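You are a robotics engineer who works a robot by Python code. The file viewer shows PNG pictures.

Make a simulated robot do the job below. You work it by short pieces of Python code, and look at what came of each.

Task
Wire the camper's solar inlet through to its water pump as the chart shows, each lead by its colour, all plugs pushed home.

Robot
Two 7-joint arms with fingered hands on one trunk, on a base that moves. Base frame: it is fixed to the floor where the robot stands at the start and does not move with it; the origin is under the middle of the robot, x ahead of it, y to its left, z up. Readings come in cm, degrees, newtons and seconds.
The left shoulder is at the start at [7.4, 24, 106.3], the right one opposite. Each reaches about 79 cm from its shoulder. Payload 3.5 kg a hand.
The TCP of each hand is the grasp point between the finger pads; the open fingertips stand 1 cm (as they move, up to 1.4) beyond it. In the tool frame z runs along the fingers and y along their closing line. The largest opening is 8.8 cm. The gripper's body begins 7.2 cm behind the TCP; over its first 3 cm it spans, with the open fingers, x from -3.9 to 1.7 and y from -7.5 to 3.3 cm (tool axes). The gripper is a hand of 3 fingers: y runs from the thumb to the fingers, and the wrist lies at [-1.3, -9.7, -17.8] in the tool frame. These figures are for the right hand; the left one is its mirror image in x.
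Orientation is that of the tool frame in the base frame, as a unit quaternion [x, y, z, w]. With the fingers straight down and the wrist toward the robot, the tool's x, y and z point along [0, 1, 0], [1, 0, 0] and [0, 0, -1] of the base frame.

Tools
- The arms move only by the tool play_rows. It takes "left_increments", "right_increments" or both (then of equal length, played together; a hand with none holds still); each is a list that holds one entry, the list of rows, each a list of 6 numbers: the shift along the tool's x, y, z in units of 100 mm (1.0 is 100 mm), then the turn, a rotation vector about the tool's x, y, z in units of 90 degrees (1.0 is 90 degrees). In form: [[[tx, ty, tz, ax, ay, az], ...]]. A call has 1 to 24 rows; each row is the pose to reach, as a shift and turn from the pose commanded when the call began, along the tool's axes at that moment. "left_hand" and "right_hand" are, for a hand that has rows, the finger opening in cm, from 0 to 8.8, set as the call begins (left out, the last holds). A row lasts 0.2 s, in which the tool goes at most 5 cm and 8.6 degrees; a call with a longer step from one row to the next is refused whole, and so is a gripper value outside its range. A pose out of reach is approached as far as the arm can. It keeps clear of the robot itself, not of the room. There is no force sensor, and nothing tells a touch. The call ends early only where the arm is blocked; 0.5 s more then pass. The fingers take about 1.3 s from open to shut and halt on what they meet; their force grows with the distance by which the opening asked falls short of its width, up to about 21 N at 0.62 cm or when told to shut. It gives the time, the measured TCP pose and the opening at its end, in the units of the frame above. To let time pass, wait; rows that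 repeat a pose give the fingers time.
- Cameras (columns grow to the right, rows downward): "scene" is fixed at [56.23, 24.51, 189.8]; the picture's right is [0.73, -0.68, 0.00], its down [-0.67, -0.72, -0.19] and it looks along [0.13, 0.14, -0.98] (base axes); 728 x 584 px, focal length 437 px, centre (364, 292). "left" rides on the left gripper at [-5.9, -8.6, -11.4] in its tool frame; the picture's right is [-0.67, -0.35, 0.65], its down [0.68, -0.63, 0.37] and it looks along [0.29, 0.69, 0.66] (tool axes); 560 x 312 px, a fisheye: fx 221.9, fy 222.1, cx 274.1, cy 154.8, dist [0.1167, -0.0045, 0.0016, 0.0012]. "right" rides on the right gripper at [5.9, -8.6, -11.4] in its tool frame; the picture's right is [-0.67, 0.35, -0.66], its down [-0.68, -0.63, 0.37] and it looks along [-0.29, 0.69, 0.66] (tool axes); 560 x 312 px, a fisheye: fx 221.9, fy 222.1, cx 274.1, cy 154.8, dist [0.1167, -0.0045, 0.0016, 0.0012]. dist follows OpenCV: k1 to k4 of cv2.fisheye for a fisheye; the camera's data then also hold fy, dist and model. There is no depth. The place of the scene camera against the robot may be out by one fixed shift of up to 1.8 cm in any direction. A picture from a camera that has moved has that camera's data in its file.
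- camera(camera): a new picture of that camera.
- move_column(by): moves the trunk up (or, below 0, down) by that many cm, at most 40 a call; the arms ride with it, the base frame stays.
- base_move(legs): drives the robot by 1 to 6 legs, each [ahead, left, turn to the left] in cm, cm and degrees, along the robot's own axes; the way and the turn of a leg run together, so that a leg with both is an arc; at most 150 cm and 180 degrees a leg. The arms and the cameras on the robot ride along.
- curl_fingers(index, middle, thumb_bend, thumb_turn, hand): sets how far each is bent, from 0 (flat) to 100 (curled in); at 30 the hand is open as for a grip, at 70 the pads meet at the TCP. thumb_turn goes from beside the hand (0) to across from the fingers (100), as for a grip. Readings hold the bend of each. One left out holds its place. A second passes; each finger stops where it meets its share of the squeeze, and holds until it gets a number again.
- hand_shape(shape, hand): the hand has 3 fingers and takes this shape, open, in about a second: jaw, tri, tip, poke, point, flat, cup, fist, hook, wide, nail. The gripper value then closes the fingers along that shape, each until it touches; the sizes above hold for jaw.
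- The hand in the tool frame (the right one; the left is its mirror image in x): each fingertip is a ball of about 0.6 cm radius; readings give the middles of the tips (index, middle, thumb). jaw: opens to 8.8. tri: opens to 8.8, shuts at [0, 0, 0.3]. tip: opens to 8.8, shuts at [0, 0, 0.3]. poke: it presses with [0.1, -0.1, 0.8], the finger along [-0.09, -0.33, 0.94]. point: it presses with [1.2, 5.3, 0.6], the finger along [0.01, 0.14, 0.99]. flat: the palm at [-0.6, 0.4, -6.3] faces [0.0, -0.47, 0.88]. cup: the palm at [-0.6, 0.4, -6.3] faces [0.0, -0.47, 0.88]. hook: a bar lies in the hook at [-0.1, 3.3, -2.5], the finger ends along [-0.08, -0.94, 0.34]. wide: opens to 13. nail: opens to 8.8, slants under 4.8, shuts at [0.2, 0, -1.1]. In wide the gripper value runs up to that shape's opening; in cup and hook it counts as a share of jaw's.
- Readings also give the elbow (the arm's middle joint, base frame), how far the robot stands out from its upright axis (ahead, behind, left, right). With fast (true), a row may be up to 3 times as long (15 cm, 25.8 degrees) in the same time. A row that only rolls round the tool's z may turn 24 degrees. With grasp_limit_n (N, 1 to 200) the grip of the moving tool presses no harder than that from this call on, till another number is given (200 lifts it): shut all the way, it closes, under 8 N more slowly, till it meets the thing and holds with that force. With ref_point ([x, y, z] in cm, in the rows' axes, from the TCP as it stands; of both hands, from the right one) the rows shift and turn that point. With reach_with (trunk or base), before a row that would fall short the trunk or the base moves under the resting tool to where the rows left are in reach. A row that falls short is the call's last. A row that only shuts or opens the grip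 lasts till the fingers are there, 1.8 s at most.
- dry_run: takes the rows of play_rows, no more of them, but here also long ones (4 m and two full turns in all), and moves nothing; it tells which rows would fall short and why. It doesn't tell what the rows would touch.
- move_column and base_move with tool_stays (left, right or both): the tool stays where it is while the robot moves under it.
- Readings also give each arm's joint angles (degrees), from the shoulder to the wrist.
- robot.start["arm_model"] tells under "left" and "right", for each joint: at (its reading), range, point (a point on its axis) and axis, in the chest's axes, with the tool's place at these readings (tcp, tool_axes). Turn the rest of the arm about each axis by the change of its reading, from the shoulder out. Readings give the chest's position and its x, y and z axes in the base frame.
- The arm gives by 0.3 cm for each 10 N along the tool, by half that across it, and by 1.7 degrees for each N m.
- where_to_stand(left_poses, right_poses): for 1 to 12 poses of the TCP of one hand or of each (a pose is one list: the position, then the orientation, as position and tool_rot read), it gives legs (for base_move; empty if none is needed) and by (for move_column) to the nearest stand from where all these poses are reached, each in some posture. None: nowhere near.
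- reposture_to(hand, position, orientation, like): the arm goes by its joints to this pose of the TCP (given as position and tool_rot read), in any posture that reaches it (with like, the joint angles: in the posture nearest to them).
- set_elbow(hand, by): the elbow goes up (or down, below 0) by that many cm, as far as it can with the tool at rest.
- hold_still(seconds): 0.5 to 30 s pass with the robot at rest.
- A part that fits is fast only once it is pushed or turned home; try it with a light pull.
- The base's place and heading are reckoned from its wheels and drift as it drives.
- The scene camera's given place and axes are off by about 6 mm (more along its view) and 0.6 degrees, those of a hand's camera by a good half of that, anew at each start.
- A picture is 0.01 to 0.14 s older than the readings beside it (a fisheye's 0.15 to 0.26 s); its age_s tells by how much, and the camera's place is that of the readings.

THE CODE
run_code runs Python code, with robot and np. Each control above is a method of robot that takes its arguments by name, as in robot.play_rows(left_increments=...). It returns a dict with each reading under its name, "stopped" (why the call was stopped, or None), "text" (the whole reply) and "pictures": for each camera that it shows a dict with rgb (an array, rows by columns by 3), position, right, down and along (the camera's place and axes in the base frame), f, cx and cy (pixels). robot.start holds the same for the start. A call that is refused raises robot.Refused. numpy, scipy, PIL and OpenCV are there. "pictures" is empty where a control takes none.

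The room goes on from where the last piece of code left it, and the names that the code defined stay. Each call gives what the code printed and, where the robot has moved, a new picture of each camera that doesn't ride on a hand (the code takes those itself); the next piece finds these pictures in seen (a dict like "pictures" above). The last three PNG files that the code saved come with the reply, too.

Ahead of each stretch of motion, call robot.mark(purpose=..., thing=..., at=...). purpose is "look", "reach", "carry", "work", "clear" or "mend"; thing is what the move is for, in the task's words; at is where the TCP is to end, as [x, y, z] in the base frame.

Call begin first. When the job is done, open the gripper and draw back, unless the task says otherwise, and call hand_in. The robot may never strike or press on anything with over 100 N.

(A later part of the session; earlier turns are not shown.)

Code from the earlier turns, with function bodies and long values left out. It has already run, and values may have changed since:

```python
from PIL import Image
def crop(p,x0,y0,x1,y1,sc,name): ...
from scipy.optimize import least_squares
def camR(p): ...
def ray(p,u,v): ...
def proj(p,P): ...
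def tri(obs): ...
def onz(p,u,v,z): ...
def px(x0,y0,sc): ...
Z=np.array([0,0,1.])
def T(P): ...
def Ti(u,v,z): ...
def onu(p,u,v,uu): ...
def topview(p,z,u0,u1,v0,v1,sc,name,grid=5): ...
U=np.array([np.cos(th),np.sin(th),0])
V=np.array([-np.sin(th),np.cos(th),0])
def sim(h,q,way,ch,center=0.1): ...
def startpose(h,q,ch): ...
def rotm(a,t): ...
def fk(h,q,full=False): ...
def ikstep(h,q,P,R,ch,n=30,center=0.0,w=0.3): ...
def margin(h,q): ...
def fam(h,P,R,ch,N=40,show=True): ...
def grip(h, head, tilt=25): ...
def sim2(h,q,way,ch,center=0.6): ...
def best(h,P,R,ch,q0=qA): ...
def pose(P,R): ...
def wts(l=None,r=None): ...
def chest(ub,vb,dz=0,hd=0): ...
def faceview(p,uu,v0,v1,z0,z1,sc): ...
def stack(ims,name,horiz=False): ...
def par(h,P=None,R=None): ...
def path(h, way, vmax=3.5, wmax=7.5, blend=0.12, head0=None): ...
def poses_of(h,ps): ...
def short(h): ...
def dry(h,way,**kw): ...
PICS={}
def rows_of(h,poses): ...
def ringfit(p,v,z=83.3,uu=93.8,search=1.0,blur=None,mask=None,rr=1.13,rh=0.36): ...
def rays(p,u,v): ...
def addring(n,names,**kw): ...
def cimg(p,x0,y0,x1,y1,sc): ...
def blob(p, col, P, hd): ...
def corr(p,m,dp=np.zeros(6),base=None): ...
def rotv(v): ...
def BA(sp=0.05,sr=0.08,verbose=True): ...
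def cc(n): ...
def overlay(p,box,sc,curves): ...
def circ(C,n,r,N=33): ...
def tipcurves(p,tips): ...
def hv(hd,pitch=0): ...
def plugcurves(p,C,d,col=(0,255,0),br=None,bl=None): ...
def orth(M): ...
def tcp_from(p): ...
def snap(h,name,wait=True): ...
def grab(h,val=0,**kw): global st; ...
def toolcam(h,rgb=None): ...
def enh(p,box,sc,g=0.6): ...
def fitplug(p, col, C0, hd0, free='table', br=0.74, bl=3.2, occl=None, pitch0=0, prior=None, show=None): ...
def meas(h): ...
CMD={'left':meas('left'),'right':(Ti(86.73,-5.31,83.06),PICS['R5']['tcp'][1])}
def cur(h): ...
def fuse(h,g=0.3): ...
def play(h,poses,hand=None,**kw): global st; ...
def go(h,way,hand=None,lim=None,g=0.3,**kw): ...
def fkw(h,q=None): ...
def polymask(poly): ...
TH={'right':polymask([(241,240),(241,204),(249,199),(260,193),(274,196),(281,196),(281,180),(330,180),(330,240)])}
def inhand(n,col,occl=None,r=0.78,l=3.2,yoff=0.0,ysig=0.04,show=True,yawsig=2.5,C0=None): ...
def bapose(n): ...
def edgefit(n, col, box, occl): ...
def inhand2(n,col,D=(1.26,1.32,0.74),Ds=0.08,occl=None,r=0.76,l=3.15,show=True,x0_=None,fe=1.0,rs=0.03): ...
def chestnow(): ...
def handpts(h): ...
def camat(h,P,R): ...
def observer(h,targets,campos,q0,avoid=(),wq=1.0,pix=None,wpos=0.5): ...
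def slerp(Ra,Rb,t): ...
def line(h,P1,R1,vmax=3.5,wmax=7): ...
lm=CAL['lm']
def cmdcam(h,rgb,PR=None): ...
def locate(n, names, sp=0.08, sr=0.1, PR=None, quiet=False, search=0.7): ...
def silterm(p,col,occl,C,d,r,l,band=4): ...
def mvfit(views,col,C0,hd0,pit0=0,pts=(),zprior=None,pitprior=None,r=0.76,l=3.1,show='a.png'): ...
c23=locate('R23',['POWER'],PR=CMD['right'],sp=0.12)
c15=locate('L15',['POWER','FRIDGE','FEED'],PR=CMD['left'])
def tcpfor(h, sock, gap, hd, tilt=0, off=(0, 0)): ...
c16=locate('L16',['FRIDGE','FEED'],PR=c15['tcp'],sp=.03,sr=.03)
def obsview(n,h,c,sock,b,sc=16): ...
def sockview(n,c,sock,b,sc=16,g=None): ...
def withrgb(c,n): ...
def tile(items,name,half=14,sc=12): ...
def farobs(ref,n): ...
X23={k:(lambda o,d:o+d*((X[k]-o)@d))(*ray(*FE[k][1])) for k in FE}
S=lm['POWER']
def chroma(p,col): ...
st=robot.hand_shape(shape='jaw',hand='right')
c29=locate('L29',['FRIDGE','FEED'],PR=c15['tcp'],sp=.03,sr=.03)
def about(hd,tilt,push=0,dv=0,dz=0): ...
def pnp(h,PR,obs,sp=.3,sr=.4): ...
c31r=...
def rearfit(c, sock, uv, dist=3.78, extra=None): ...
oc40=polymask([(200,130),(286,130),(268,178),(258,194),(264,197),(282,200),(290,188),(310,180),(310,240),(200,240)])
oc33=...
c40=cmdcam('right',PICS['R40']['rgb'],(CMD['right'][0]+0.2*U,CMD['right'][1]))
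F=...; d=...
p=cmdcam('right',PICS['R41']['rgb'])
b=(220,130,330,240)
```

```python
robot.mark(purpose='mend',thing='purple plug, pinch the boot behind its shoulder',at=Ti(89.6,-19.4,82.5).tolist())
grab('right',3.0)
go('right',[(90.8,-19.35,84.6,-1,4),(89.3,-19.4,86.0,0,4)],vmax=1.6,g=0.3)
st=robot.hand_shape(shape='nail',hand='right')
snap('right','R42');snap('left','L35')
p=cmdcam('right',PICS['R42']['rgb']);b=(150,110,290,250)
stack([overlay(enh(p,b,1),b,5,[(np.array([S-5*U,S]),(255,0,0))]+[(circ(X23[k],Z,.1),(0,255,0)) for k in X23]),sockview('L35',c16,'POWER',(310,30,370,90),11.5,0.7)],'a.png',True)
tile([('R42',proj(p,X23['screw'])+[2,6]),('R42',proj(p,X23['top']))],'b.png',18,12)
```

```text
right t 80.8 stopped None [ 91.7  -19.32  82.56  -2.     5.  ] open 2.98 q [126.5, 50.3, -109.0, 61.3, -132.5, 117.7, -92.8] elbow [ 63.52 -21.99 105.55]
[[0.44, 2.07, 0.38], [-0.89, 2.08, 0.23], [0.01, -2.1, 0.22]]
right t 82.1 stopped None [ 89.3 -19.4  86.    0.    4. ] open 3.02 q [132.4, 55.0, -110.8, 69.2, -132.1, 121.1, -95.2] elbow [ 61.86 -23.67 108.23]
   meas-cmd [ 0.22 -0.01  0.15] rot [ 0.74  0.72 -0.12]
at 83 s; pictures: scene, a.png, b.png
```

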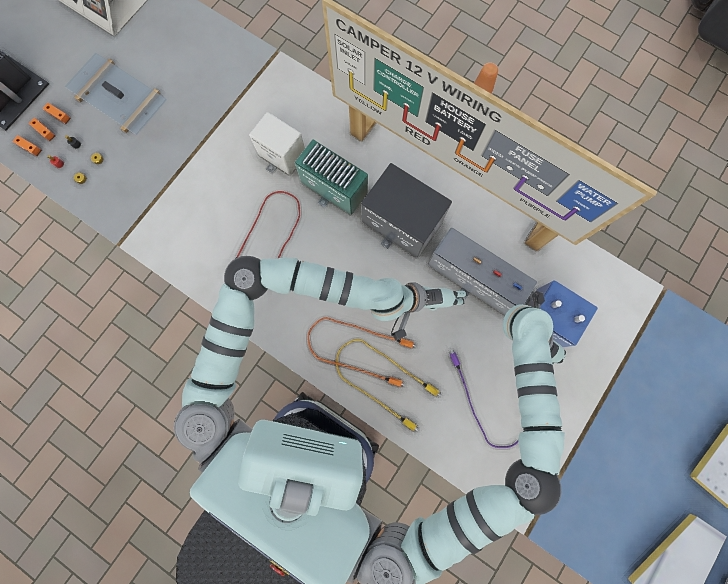

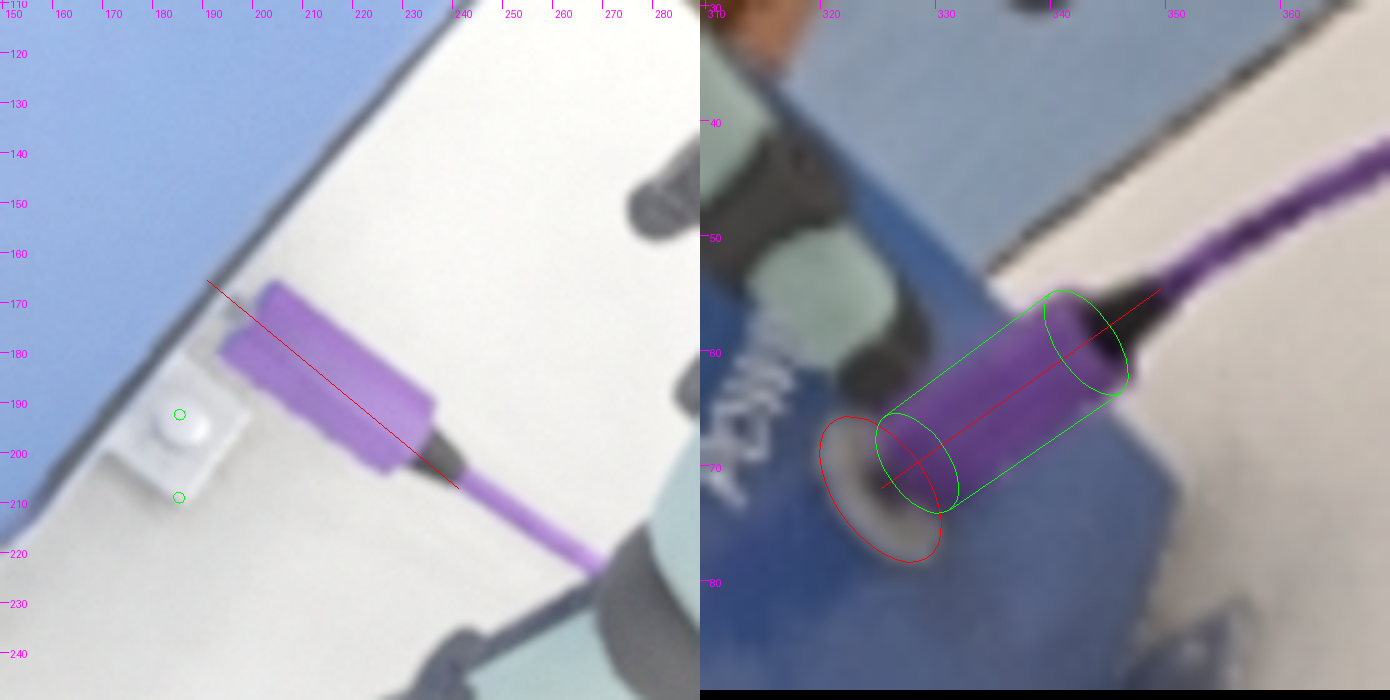

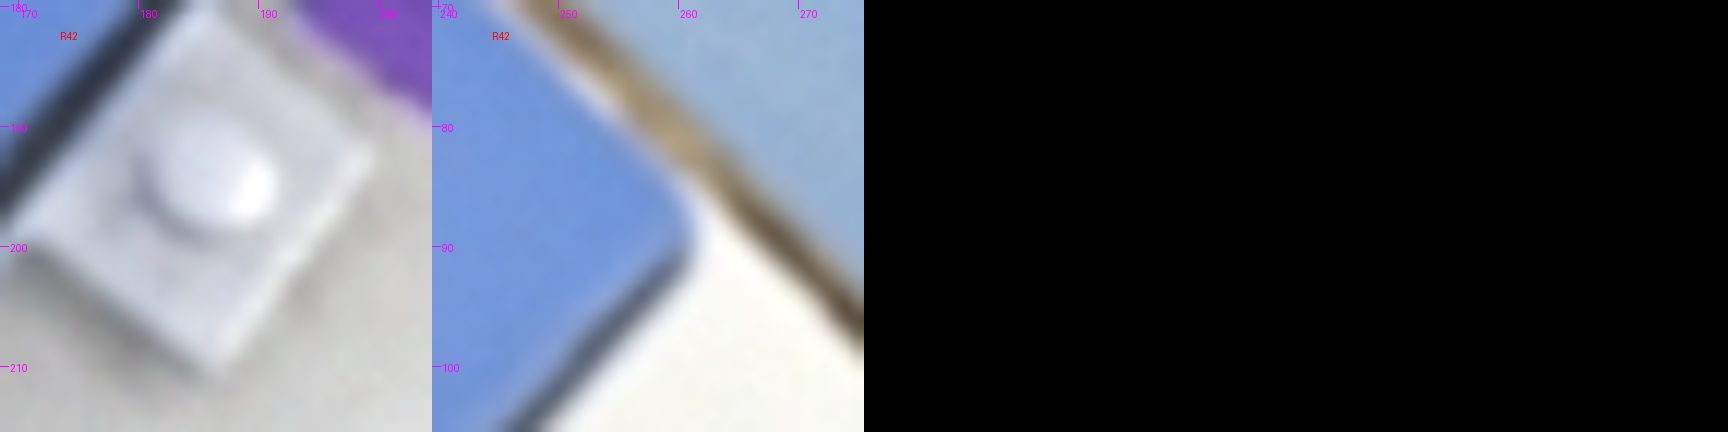

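```python
c42=pnp('right',CMD['right'],[(X23['screw'],np.array([186.2,193.6]),.4),(X23['br1'],np.array([186.5,210.5]),.5),(X23['top'],np.array([261.2,89.5]),1.0)]+farobs(c23,'R42'));c42['rgb']=PICS['R42']['rgb']
c35l=locate('L35',['FRIDGE','FEED'],PR=c15['tcp'],sp=.03,sr=.03)
F,d=mvfit([(c42,None),(c35l,None)],'purple',S-2.2*U,3,-1,l=3.05,r=.75)
print('axis at face',T(F+d*((S-F)@U)/(d@U)),T(c42['position']))
b=(180,155,225,200);overlay(enh(c42,b,1,1),b,20,[]).save('b.png')
```

```text
shift [ 0.16 -0.16 -0.16] rot [ 0.5   0.33 -0.16] res [ 0.32  0.06 -0.59 -0.29  0.08  0.26]
L35 shift [-0.01  0.    0.01] rot [-0.01 -0.    0.  ] res [-0.04 -0.1   0.01  0.07]
C [ 92.05 -19.47  83.07] hd,pitch [7.03 5.79] r,l [0.73 2.99] front [ 93.52 -19.29  83.22] tip [ 94.43 -19.18  83.31]
axis at face [ 94.28 -19.2   83.3 ] [ 94.57 -11.45  97.83]
at 83 s; pictures: a.png, b.png
```

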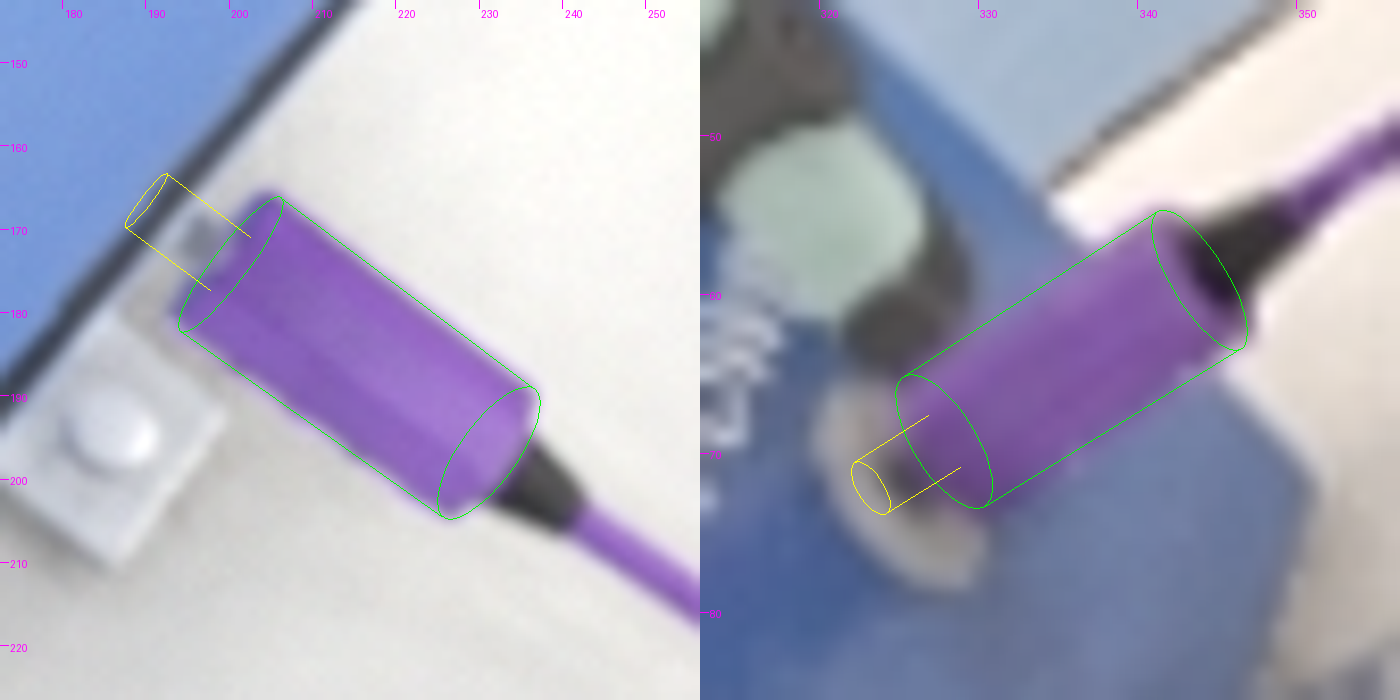

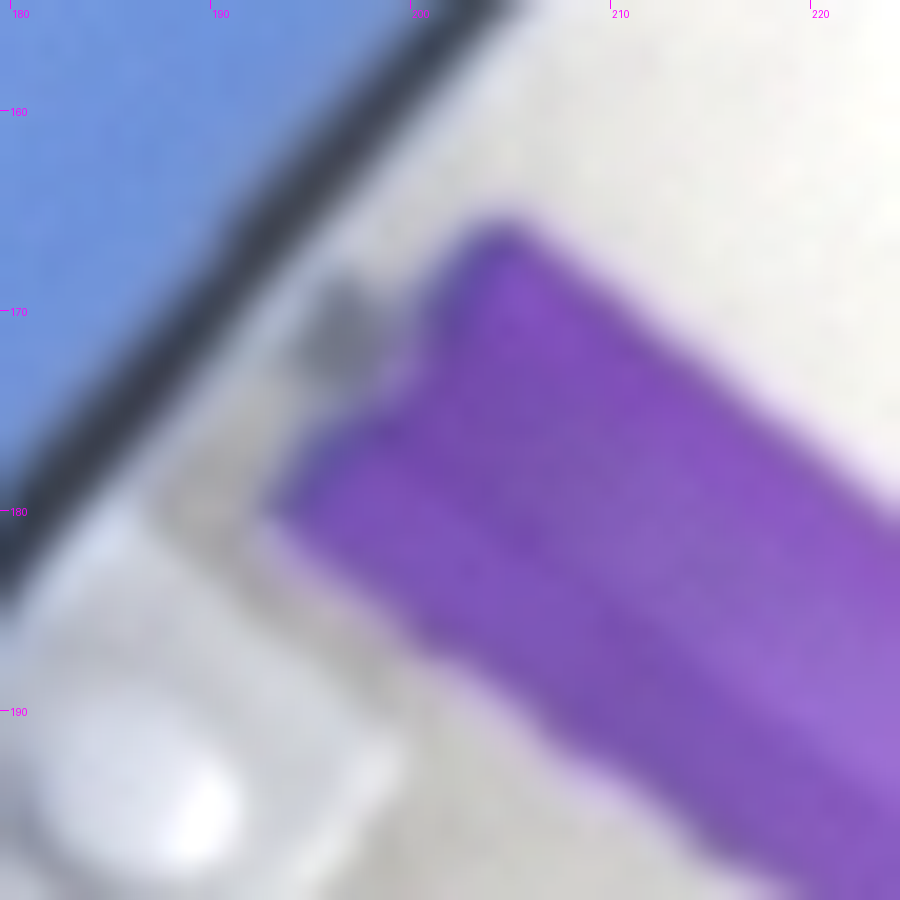

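```python
CMD['right']=c42['tcp']
Bp=S-4.42*hv(5,3);Rg=grip('right',0,3);Pg=Bp-Rg@np.array([0.3,-0.35,-1.1]);print(T(Pg))
play('right',poses_of('right',[(89.45,-19.7,85.7,0,3.5),(89.45,-19.9,85.2,0,3),(89.45,-20.0,84.5,0,3),(*T(Pg+1.6*Z),0,3),(*T(Pg+0.7*Z),0,3),(*T(Pg+0.15*Z),0,3),(*T(Pg),0,3)]),hand=2.3,grasp_limit_n=200);short('right');fuse('right',0)
snap('right','R43');snap('left','L36');print(st['right_fingertips'])
p=cmdcam('right',PICS['R43']['rgb']);p['tcp']=CMD['right'];b=(195,120,305,230)
stack([overlay(enh(p,b,1),b,6.5,[(np.array([S-5*U,S]),(255,0,0)),(circ(Bp,U,.35),(0,255,0))]),sockview('L36',c16,'POWER',(310,30,370,90),11.5,0.7)],'a.png',True)
```

```text
[ 89.64 -20.1   81.72]
right t 85.0 stopped None [ 89.64 -20.1   81.72  -0.     3.  ] open 2.37 q [127.5, 54.7, -110.0, 70.6, -132.9, 117.2, -90.0] elbow [ 62.69 -24.27 106.16]
   meas-cmd [0.02 0.13 0.15] rot [-0.19 -0.22 -0.16]
[[0.2, 1.75, -1.09], [-0.74, -0.38, -3.97], [0.14, -1.76, -1.12]]
at 85 s; pictures: scene, a.png
```

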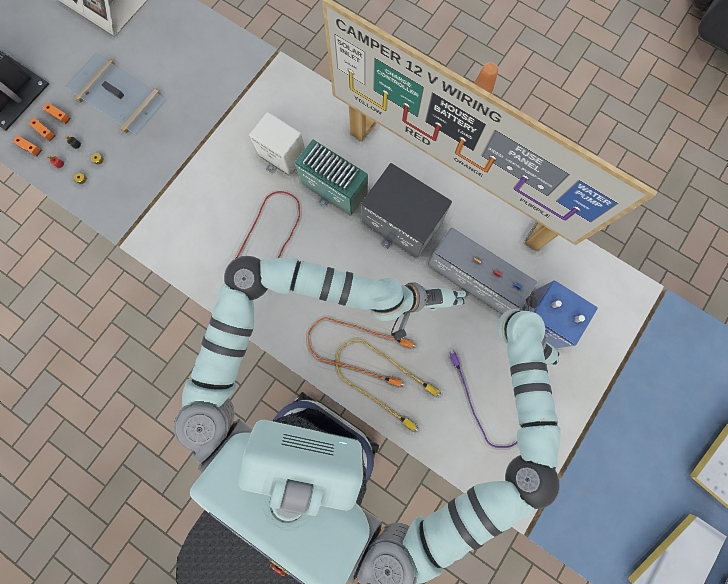

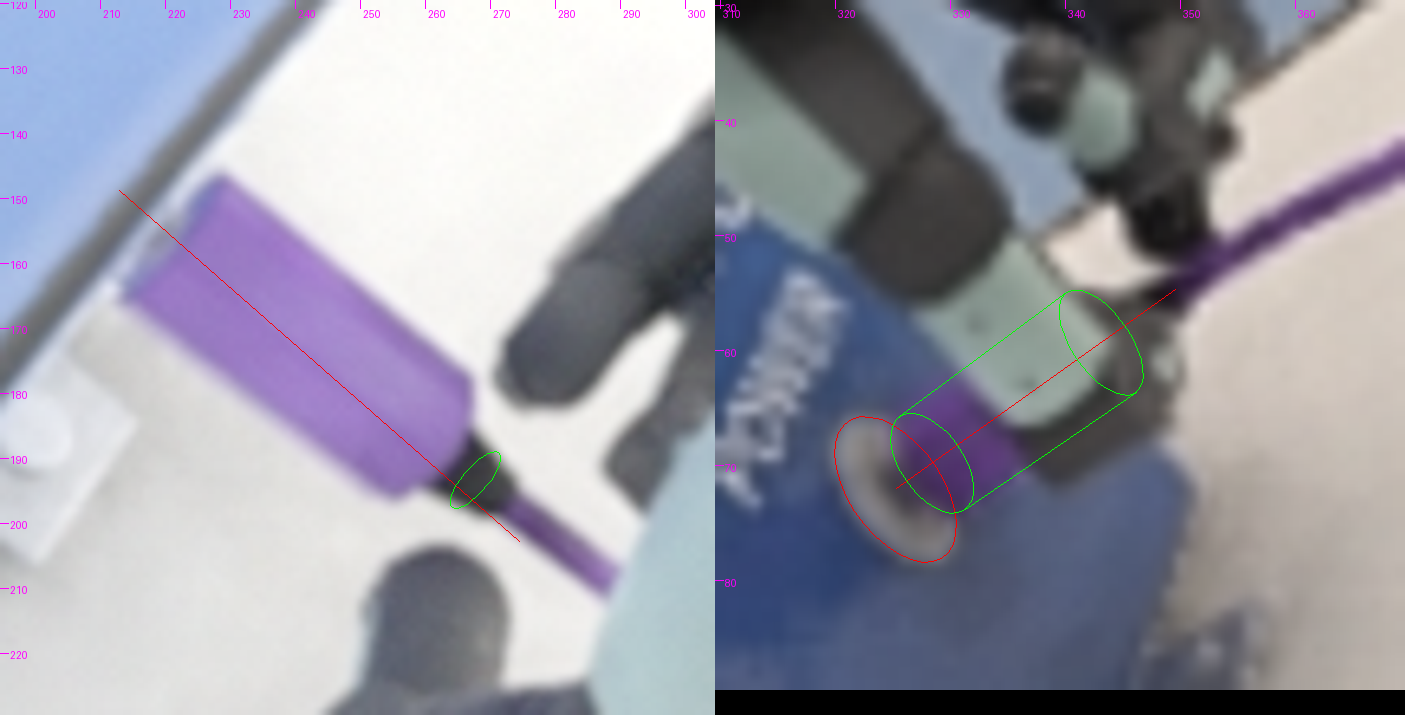

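```python
grab('right',0,grasp_limit_n=200)
snap('right','R44');snap('left','L37')
pb=T(Pg)
play('right',poses_of('right',[(pb[0],pb[1]+0.2,pb[2]+0.1,0,3),(pb[0],pb[1]+0.4,pb[2]+0.2,0,3),(pb[0]+0.15,pb[1]+0.4,pb[2]+0.2,0,3)]));short('right');print(st['right_fingertips'],par('right',*fkw('right')))
snap('right','R45');snap('left','L38')
def both(nr,nl,g=0.7,b=(195,120,305,230)):
    p=cmdcam('right',PICS[nr]['rgb']);im=Image.new('RGB',(1405,715));im.paste(overlay(enh(p,b,1),b,6.5,[(np.array([S-5*U,S]),(255,0,0))]),(0,0));im.paste(sockview(nl,c16,'POWER',(310,30,370,90),11.5,g),(715,0));return im
both('R44','L37').save('a.png');both('R45','L38').save('b.png')
```

```text
right t 86.7 stopped None [ 89.64 -20.1   81.72  -0.     3.  ] open 0.0 q [127.5, 54.8, -110.0, 70.7, -132.9, 117.2, -90.0] elbow [ 62.69 -24.27 106.16]
[[0.39, 0.32, -1.15], [-0.66, -0.3, -4.32], [0.17, -1.02, -1.22]]
right t 87.8 stopped None [ 89.79 -19.7   81.92  -0.     3.  ] open 0.0 q [127.8, 54.2, -110.1, 70.3, -132.7, 117.6, -90.4] elbow [ 62.47 -23.49 106.58]
[[0.34, 0.42, -0.93], [-0.78, -0.18, -4.9], [0.22, -0.91, -1.06]] [ 89.43 -19.62  82.45  -0.15   3.24]
at 88 s; pictures: scene, a.png, b.png
```

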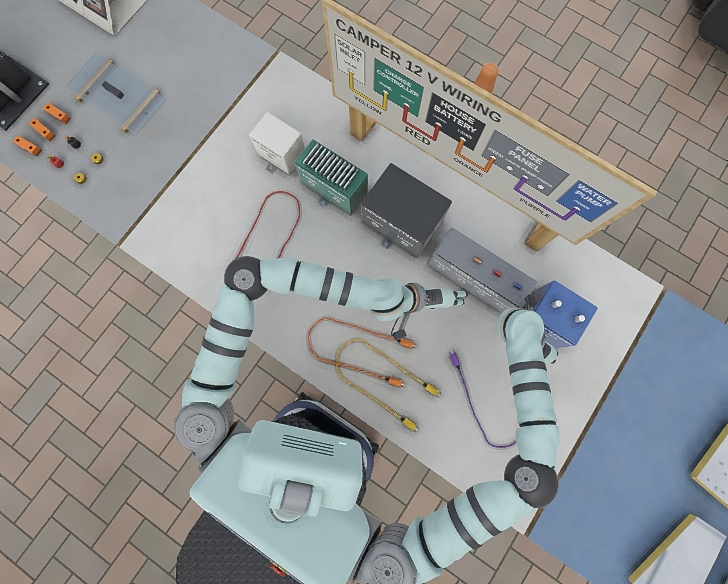

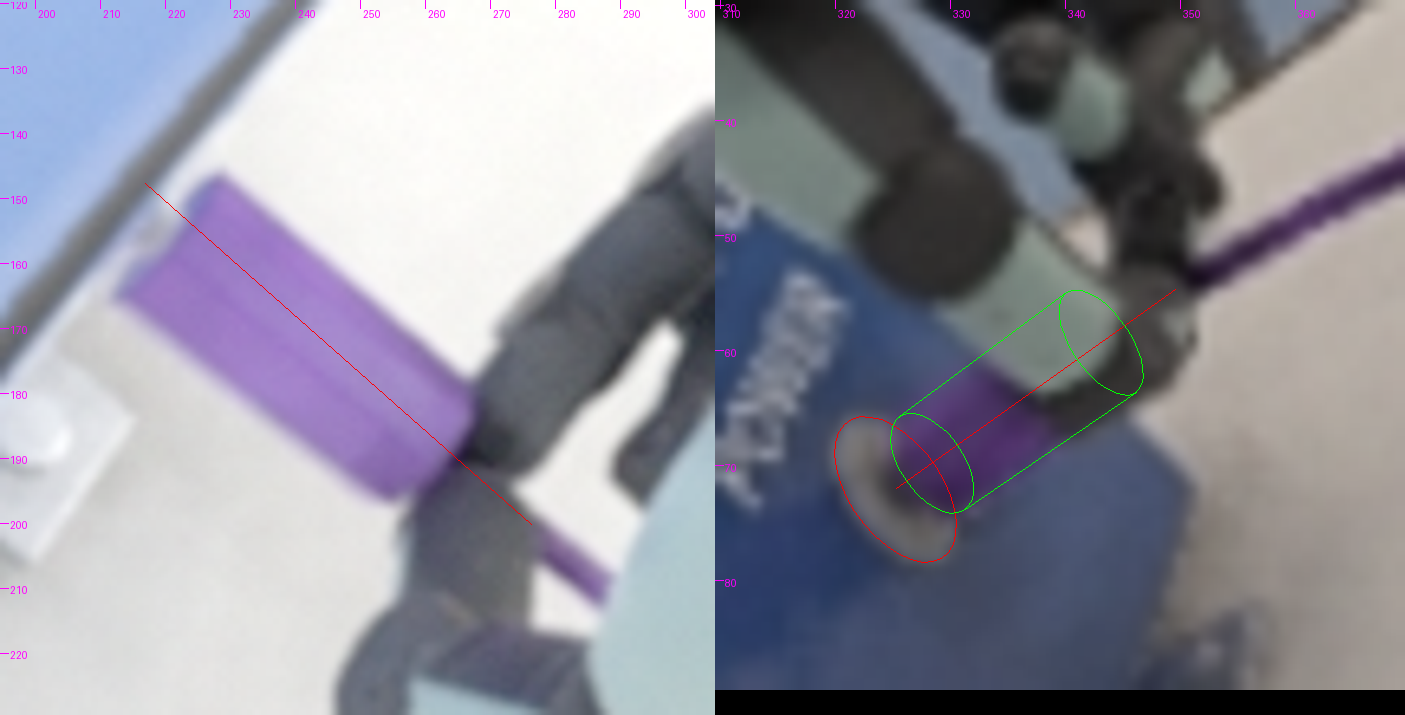

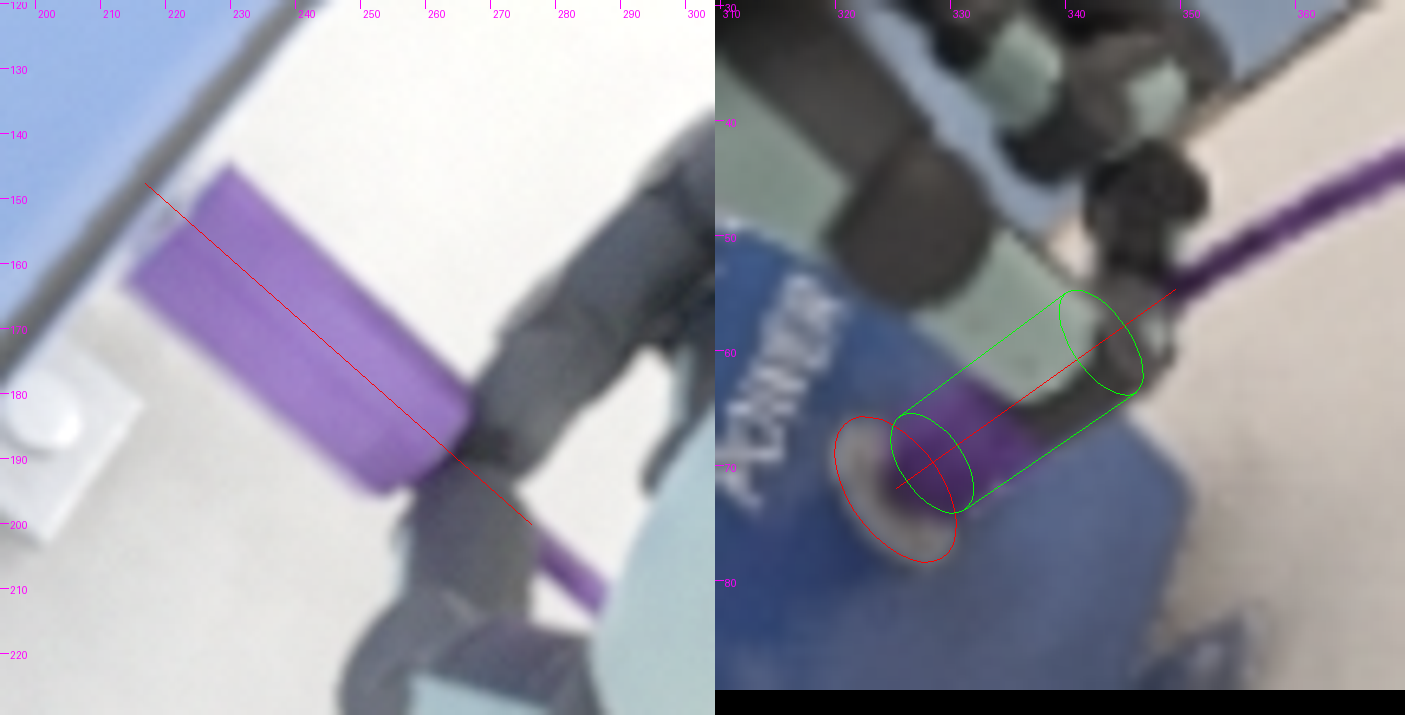

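```python
import inspect
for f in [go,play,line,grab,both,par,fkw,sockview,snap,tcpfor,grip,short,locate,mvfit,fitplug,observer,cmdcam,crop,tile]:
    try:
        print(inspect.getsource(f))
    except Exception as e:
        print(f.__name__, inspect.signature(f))
print(short(st) if callable(short) else '')
print(par('right',*CMD['right']))
```

```text
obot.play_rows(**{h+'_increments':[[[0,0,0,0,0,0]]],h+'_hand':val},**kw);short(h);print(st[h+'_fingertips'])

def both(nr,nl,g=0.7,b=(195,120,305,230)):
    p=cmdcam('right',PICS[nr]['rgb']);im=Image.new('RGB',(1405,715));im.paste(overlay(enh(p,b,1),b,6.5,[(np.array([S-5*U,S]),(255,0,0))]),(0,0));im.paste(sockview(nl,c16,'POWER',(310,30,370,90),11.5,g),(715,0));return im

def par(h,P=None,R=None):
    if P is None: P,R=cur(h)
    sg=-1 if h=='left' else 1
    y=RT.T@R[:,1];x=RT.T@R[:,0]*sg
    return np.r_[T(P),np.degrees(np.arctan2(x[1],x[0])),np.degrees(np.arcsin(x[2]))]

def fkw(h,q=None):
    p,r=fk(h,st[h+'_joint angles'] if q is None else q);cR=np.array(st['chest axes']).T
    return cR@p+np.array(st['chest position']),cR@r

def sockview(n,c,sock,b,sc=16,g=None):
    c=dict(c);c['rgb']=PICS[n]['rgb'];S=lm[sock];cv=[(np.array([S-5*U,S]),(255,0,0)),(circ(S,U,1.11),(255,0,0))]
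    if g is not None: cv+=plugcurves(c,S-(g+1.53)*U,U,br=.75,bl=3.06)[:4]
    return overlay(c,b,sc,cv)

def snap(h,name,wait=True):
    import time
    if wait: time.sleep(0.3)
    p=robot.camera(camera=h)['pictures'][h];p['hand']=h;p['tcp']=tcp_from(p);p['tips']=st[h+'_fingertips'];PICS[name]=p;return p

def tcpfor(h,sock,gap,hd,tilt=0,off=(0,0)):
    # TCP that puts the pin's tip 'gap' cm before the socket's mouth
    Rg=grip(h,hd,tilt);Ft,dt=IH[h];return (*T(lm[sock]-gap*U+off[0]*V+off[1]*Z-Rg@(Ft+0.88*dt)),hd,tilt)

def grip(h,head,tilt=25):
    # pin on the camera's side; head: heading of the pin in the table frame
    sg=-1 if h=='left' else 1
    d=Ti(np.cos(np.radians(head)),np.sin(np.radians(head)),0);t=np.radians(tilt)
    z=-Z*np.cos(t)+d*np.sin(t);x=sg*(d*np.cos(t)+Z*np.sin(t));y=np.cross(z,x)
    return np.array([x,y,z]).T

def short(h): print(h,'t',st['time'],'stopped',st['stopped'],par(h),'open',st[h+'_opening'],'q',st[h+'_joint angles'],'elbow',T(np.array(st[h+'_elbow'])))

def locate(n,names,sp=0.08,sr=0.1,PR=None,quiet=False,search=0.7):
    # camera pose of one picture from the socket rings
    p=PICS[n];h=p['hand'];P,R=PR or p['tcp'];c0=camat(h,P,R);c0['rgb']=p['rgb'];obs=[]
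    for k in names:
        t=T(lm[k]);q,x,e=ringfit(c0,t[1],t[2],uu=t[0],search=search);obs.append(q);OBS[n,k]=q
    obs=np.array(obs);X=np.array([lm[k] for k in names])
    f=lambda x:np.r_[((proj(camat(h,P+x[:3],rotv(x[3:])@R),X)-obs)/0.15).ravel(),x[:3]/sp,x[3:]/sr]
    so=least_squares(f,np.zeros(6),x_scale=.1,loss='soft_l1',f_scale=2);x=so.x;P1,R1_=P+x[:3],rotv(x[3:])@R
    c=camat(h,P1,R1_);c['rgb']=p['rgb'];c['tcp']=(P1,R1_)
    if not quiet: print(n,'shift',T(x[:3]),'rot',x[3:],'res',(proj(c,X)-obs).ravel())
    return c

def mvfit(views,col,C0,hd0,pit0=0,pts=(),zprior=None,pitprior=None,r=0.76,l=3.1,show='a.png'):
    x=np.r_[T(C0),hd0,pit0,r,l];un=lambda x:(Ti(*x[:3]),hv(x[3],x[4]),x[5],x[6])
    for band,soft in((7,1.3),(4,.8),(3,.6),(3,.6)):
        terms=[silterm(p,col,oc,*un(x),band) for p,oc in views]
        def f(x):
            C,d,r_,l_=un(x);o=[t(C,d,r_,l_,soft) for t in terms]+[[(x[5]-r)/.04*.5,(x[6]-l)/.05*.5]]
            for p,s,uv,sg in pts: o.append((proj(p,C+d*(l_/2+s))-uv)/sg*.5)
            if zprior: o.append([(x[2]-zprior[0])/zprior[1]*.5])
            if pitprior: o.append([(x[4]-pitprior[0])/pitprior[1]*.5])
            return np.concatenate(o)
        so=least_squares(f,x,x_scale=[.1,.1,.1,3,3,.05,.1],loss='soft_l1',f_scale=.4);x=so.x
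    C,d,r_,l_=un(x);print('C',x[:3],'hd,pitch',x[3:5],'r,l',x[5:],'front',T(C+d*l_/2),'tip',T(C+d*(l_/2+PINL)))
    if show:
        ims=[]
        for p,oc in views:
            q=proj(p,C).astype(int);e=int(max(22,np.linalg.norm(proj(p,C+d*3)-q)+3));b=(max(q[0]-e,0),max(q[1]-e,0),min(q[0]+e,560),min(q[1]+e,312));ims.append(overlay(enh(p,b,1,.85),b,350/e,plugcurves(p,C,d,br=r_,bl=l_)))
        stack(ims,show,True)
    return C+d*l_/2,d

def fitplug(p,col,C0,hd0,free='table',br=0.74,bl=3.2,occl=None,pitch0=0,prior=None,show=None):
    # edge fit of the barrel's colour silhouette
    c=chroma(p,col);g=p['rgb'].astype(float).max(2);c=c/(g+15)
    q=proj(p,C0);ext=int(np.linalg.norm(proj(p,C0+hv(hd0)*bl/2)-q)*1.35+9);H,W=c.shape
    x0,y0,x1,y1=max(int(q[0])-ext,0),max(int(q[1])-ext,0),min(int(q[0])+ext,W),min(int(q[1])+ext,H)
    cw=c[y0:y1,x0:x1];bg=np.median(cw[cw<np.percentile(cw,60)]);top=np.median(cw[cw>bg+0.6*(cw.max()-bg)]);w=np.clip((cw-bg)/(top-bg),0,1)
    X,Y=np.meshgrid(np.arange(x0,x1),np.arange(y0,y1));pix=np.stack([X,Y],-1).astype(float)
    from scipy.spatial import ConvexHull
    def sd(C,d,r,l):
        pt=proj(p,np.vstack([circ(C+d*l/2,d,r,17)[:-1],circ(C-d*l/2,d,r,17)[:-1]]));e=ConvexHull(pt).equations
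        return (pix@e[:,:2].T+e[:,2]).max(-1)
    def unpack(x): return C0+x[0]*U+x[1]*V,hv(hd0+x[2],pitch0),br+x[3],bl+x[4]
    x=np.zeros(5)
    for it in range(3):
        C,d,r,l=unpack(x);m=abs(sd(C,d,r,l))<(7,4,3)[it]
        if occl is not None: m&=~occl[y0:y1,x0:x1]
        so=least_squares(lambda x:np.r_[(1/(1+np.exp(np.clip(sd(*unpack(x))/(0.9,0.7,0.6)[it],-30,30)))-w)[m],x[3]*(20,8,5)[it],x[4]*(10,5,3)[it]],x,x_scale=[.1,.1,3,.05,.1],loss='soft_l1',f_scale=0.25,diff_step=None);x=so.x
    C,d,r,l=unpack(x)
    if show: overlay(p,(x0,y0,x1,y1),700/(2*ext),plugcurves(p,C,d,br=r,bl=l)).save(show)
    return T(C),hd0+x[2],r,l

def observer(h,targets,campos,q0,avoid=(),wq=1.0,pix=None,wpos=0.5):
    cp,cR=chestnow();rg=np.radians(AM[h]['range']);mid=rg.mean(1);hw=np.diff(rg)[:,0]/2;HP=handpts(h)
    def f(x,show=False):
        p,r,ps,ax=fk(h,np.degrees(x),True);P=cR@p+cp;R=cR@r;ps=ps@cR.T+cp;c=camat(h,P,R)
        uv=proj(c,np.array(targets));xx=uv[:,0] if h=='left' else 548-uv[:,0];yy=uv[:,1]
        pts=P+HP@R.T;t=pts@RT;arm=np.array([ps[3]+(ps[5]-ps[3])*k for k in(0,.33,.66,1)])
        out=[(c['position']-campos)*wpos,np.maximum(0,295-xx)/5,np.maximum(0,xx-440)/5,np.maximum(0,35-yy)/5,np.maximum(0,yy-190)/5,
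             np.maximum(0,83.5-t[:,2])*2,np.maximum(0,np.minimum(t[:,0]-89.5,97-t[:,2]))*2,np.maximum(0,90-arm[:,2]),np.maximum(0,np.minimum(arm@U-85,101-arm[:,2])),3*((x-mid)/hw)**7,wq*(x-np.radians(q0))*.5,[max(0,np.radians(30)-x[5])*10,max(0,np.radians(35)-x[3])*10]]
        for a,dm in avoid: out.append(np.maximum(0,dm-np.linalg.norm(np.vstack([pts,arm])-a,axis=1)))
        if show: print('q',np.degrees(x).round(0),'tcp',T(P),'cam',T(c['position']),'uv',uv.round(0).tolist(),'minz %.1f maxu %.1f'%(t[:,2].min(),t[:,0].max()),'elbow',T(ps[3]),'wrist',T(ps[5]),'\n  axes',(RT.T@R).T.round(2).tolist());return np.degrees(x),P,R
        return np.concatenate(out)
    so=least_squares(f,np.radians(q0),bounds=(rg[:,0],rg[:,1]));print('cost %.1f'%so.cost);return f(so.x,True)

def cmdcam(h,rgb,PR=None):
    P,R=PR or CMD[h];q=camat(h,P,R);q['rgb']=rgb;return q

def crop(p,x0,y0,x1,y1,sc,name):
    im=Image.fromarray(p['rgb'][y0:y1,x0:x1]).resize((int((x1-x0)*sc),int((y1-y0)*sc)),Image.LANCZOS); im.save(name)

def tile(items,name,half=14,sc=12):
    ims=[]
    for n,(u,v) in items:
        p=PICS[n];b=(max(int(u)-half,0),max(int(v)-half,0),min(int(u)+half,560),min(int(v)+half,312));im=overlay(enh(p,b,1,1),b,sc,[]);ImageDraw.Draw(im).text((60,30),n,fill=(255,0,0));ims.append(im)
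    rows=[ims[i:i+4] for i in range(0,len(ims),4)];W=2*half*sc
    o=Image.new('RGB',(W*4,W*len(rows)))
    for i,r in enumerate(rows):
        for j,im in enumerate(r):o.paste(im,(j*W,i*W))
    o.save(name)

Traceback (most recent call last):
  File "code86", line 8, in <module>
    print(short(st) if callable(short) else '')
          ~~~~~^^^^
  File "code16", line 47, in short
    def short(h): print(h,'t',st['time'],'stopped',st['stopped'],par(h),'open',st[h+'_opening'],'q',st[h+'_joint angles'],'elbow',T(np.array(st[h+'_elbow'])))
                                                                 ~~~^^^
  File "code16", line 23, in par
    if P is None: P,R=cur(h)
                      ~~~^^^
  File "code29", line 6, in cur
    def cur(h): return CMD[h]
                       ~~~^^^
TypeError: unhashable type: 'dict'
at 88 s; pictures: none, as the robot has not moved
```

```python
short('right');short('left')
print(par('right',*fkw('right')), par('right',*meas('right')) )
print(T(lm['POWER']), st['right_fingertips'])
print(TH)
```

```text
right t 87.8 stopped None [ 89.79 -19.7   81.92  -0.     3.  ] open 0.0 q [127.8, 54.2, -110.1, 70.3, -132.7, 117.6, -90.4] elbow [ 62.47 -23.49 106.58]
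left t 87.8 stopped None [  87.33    4.03   85.94 -137.92   -2.91] open 3.37 q [120.4, 48.1, -88.5, 93.2, -128.8, 34.4, -141.6] elbow [ 63.62  41.76 103.33]
[ 89.43 -19.62  82.45  -0.15   3.24] [ 89.67 -19.51  82.2    0.04   3.09]
[ 94.28 -19.37  83.07] [[0.34, 0.42, -0.93], [-0.78, -0.18, -4.9], [0.22, -0.91, -1.06]]
{'right': array([[False, False, False, ..., False, False, False],
       [False, False, False, ..., False, False, False],
       [False, False, False, ..., False, False, False],
       ...,
       [False, False, False, ..., False, False, False],
       [False, False, False, ..., False, False, False],
       [False, False, False, ..., False, False, False]], shape=(312, 560))}
at 88 s; pictures: none, as the robot has not moved
```

```python
S=lm['POWER']
snap('right','R46');snap('left','L39')
both('R46','L39',0.7).save('a.png')
stack([Image.fromarray(PICS['R46']['rgb']).resize((1120,624),Image.LANCZOS),Image.fromarray(PICS['L39']['rgb']).resize((1120,624),Image.LANCZOS)],'b.png',False)
```

```text
at 88 s; pictures: a.png, b.png
```

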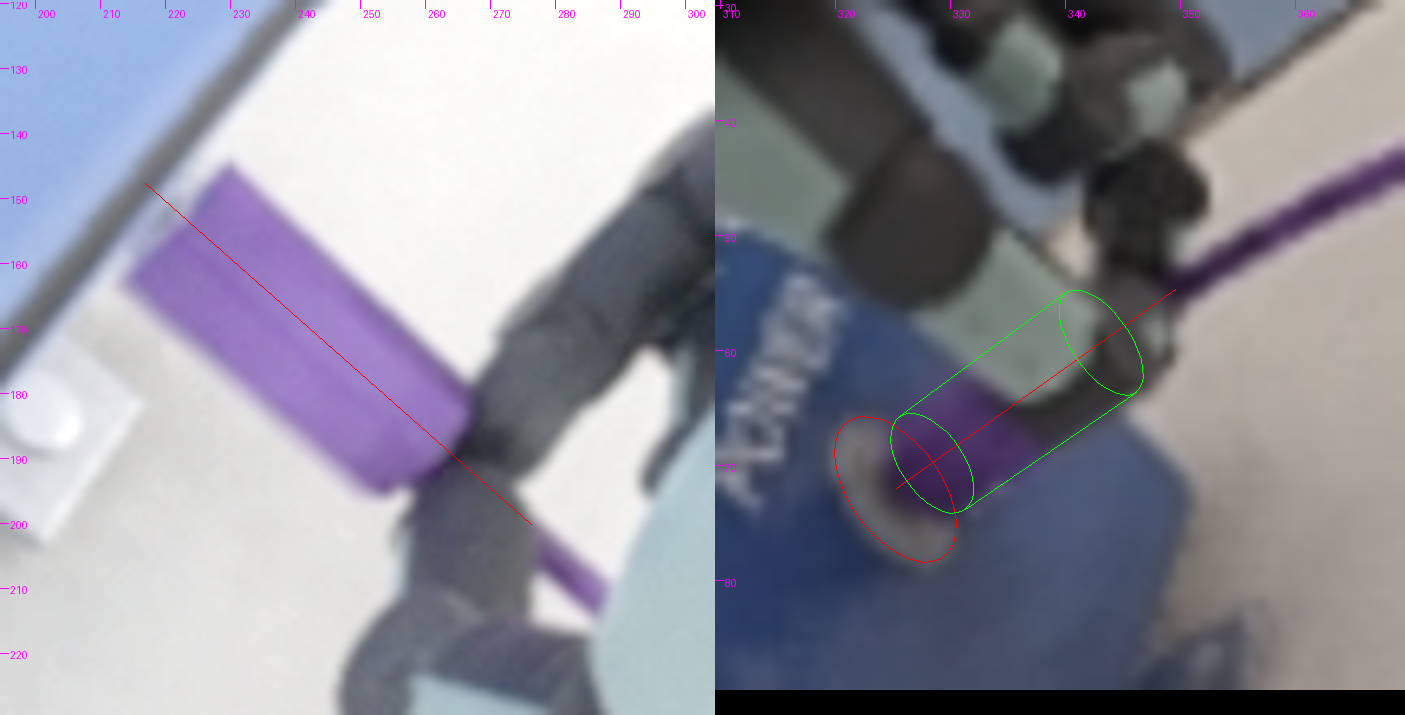

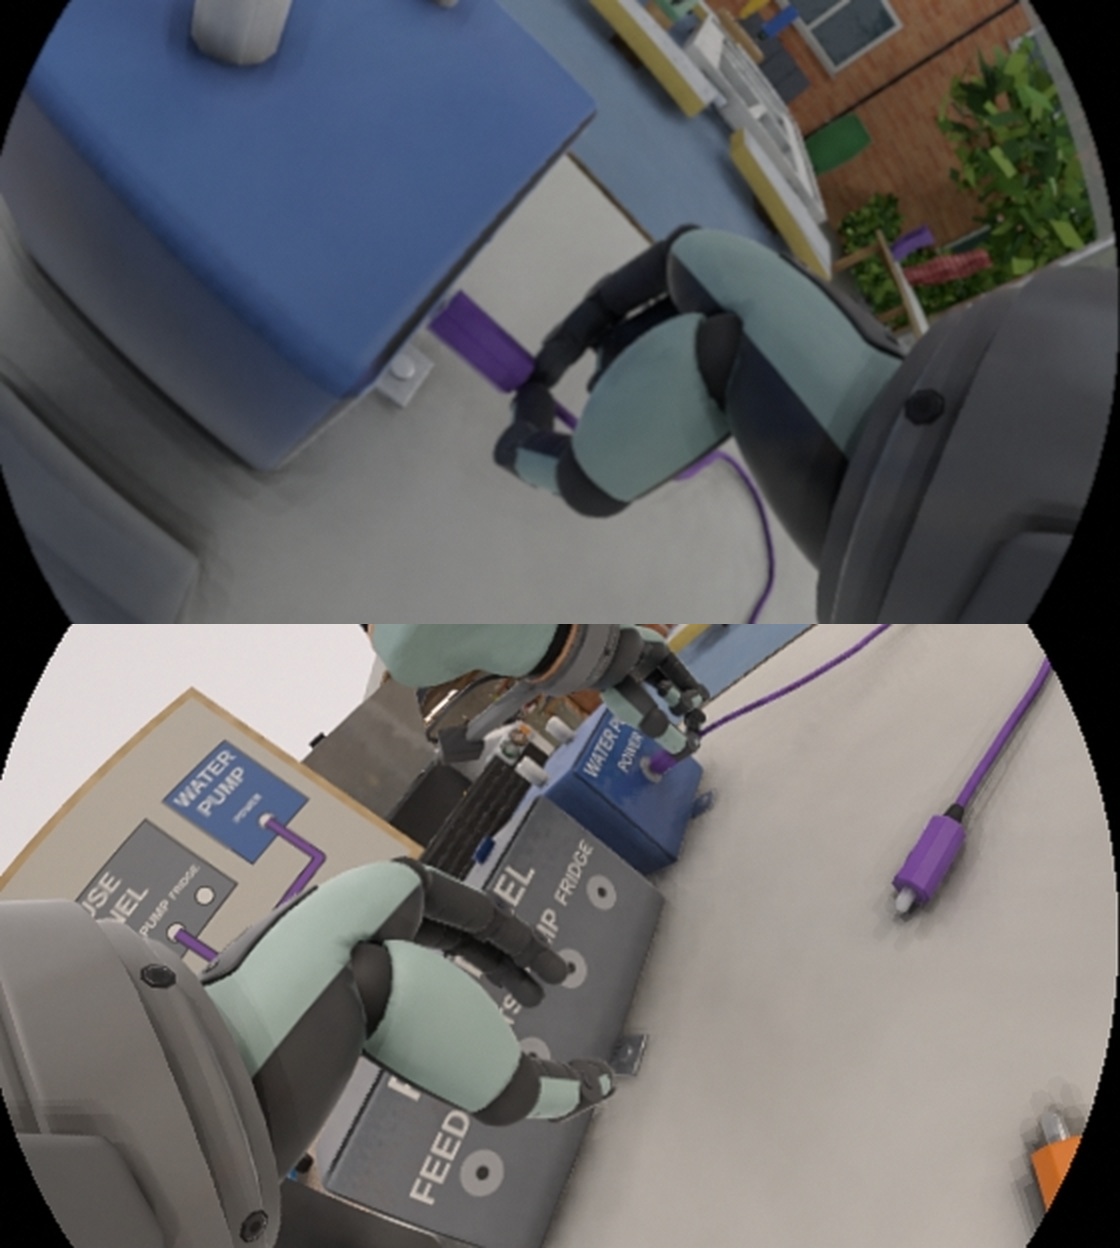

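```python
P,R=CMD['right']
robot.mark(purpose='work',thing='purple plug into POWER of the water pump',at=list(map(float,P+1.0*U)))
play('right',[(P+k*U,R) for k in (0.2,0.4,0.6,0.8,0.95)])
short('right');print(st['right_fingertips']);print('fk-cmd',par('right',*fkw('right'))-par('right'))
snap('right','R47');snap('left','L40')
both('R47','L40',0.0).save('a.png')
```

```text
right t 89.1 stopped None [ 90.74 -19.7   81.92  -0.     3.  ] open 0.0 q [127.1, 52.6, -110.1, 66.5, -132.1, 116.9, -92.1] elbow [ 62.69 -23.15 105.97]
[[0.34, 0.42, -0.93], [-0.78, -0.18, -4.9], [-0.06, -0.91, -1.12]]
fk-cmd [-0.46 -0.17  0.51 -0.23  0.19]
at 89 s; pictures: scene, a.png
```

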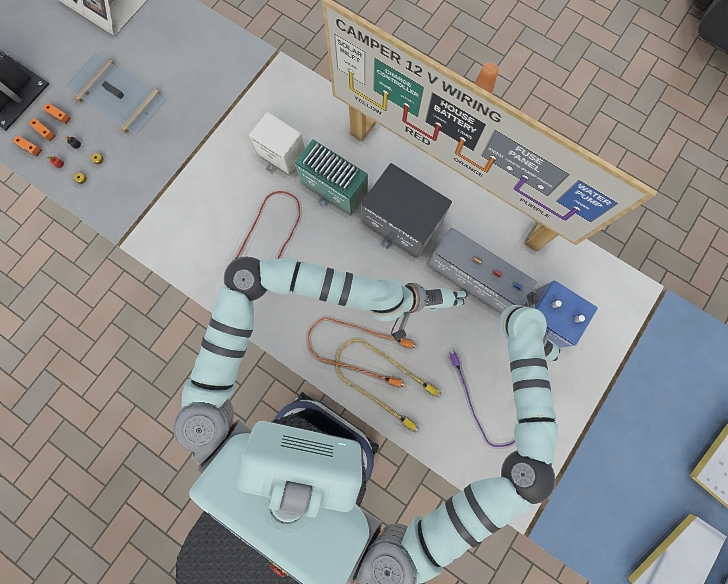

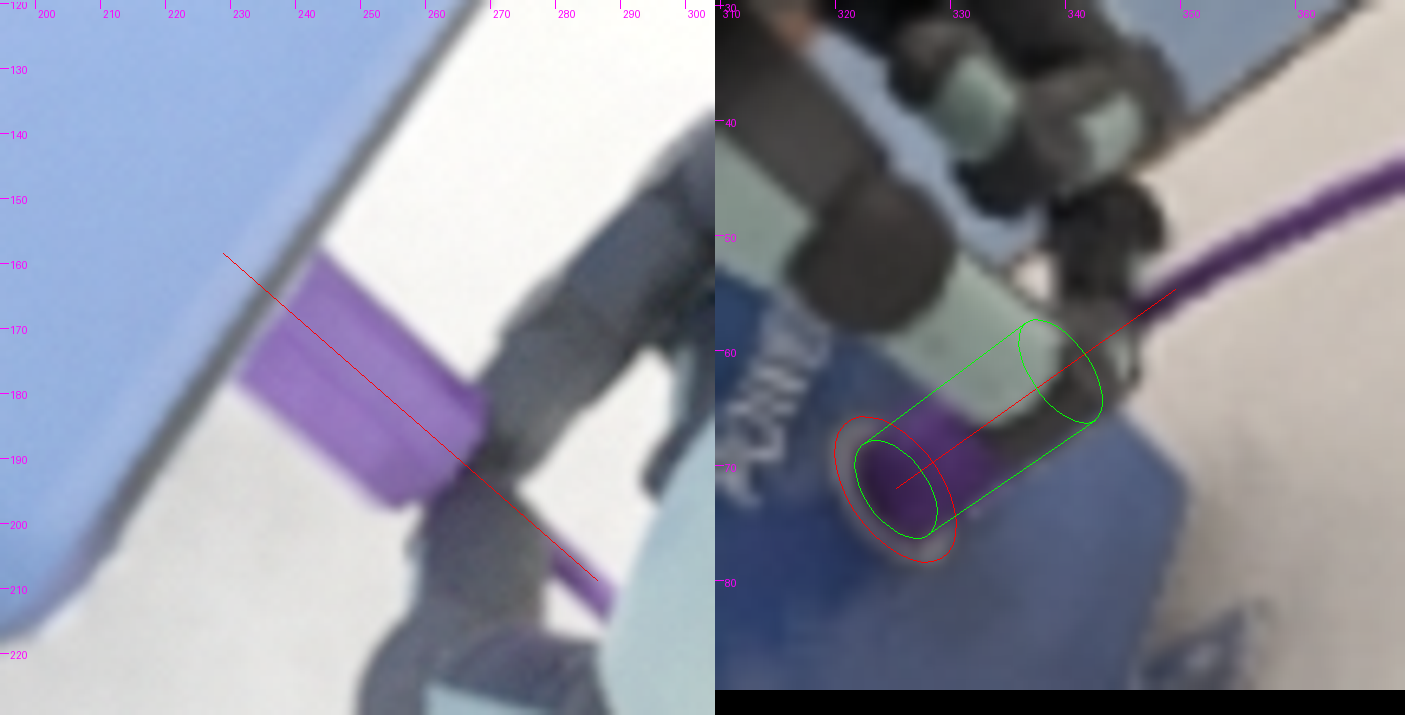

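```python
P,R=CMD['right']
play('right',[(P+k*U,R) for k in (0.2,0.4)])
short('right');print(st['right_fingertips']);print('fk-cmd',par('right',*fkw('right'))-par('right'))
snap('right','R48');snap('left','L41')
both('R48','L41',0.0).save('a.png')
b=(312,52,348,84)
stack([sockview(n,c16,'POWER',b,13) for n in('L39','L40','L41')],'b.png',True)
```

```text
right t 89.7 stopped None [ 91.14 -19.7   81.92  -0.     3.  ] open 0.0 q [126.9, 52.0, -110.1, 65.4, -131.9, 116.8, -92.6] elbow [ 63.   -22.93 105.69]
[[0.34, 0.42, -0.93], [-0.78, -0.18, -4.9], [-0.14, -0.95, -1.09]]
fk-cmd [-0.85 -0.15  0.52 -0.22  0.14]
at 90 s; pictures: scene, a.png, b.png
```

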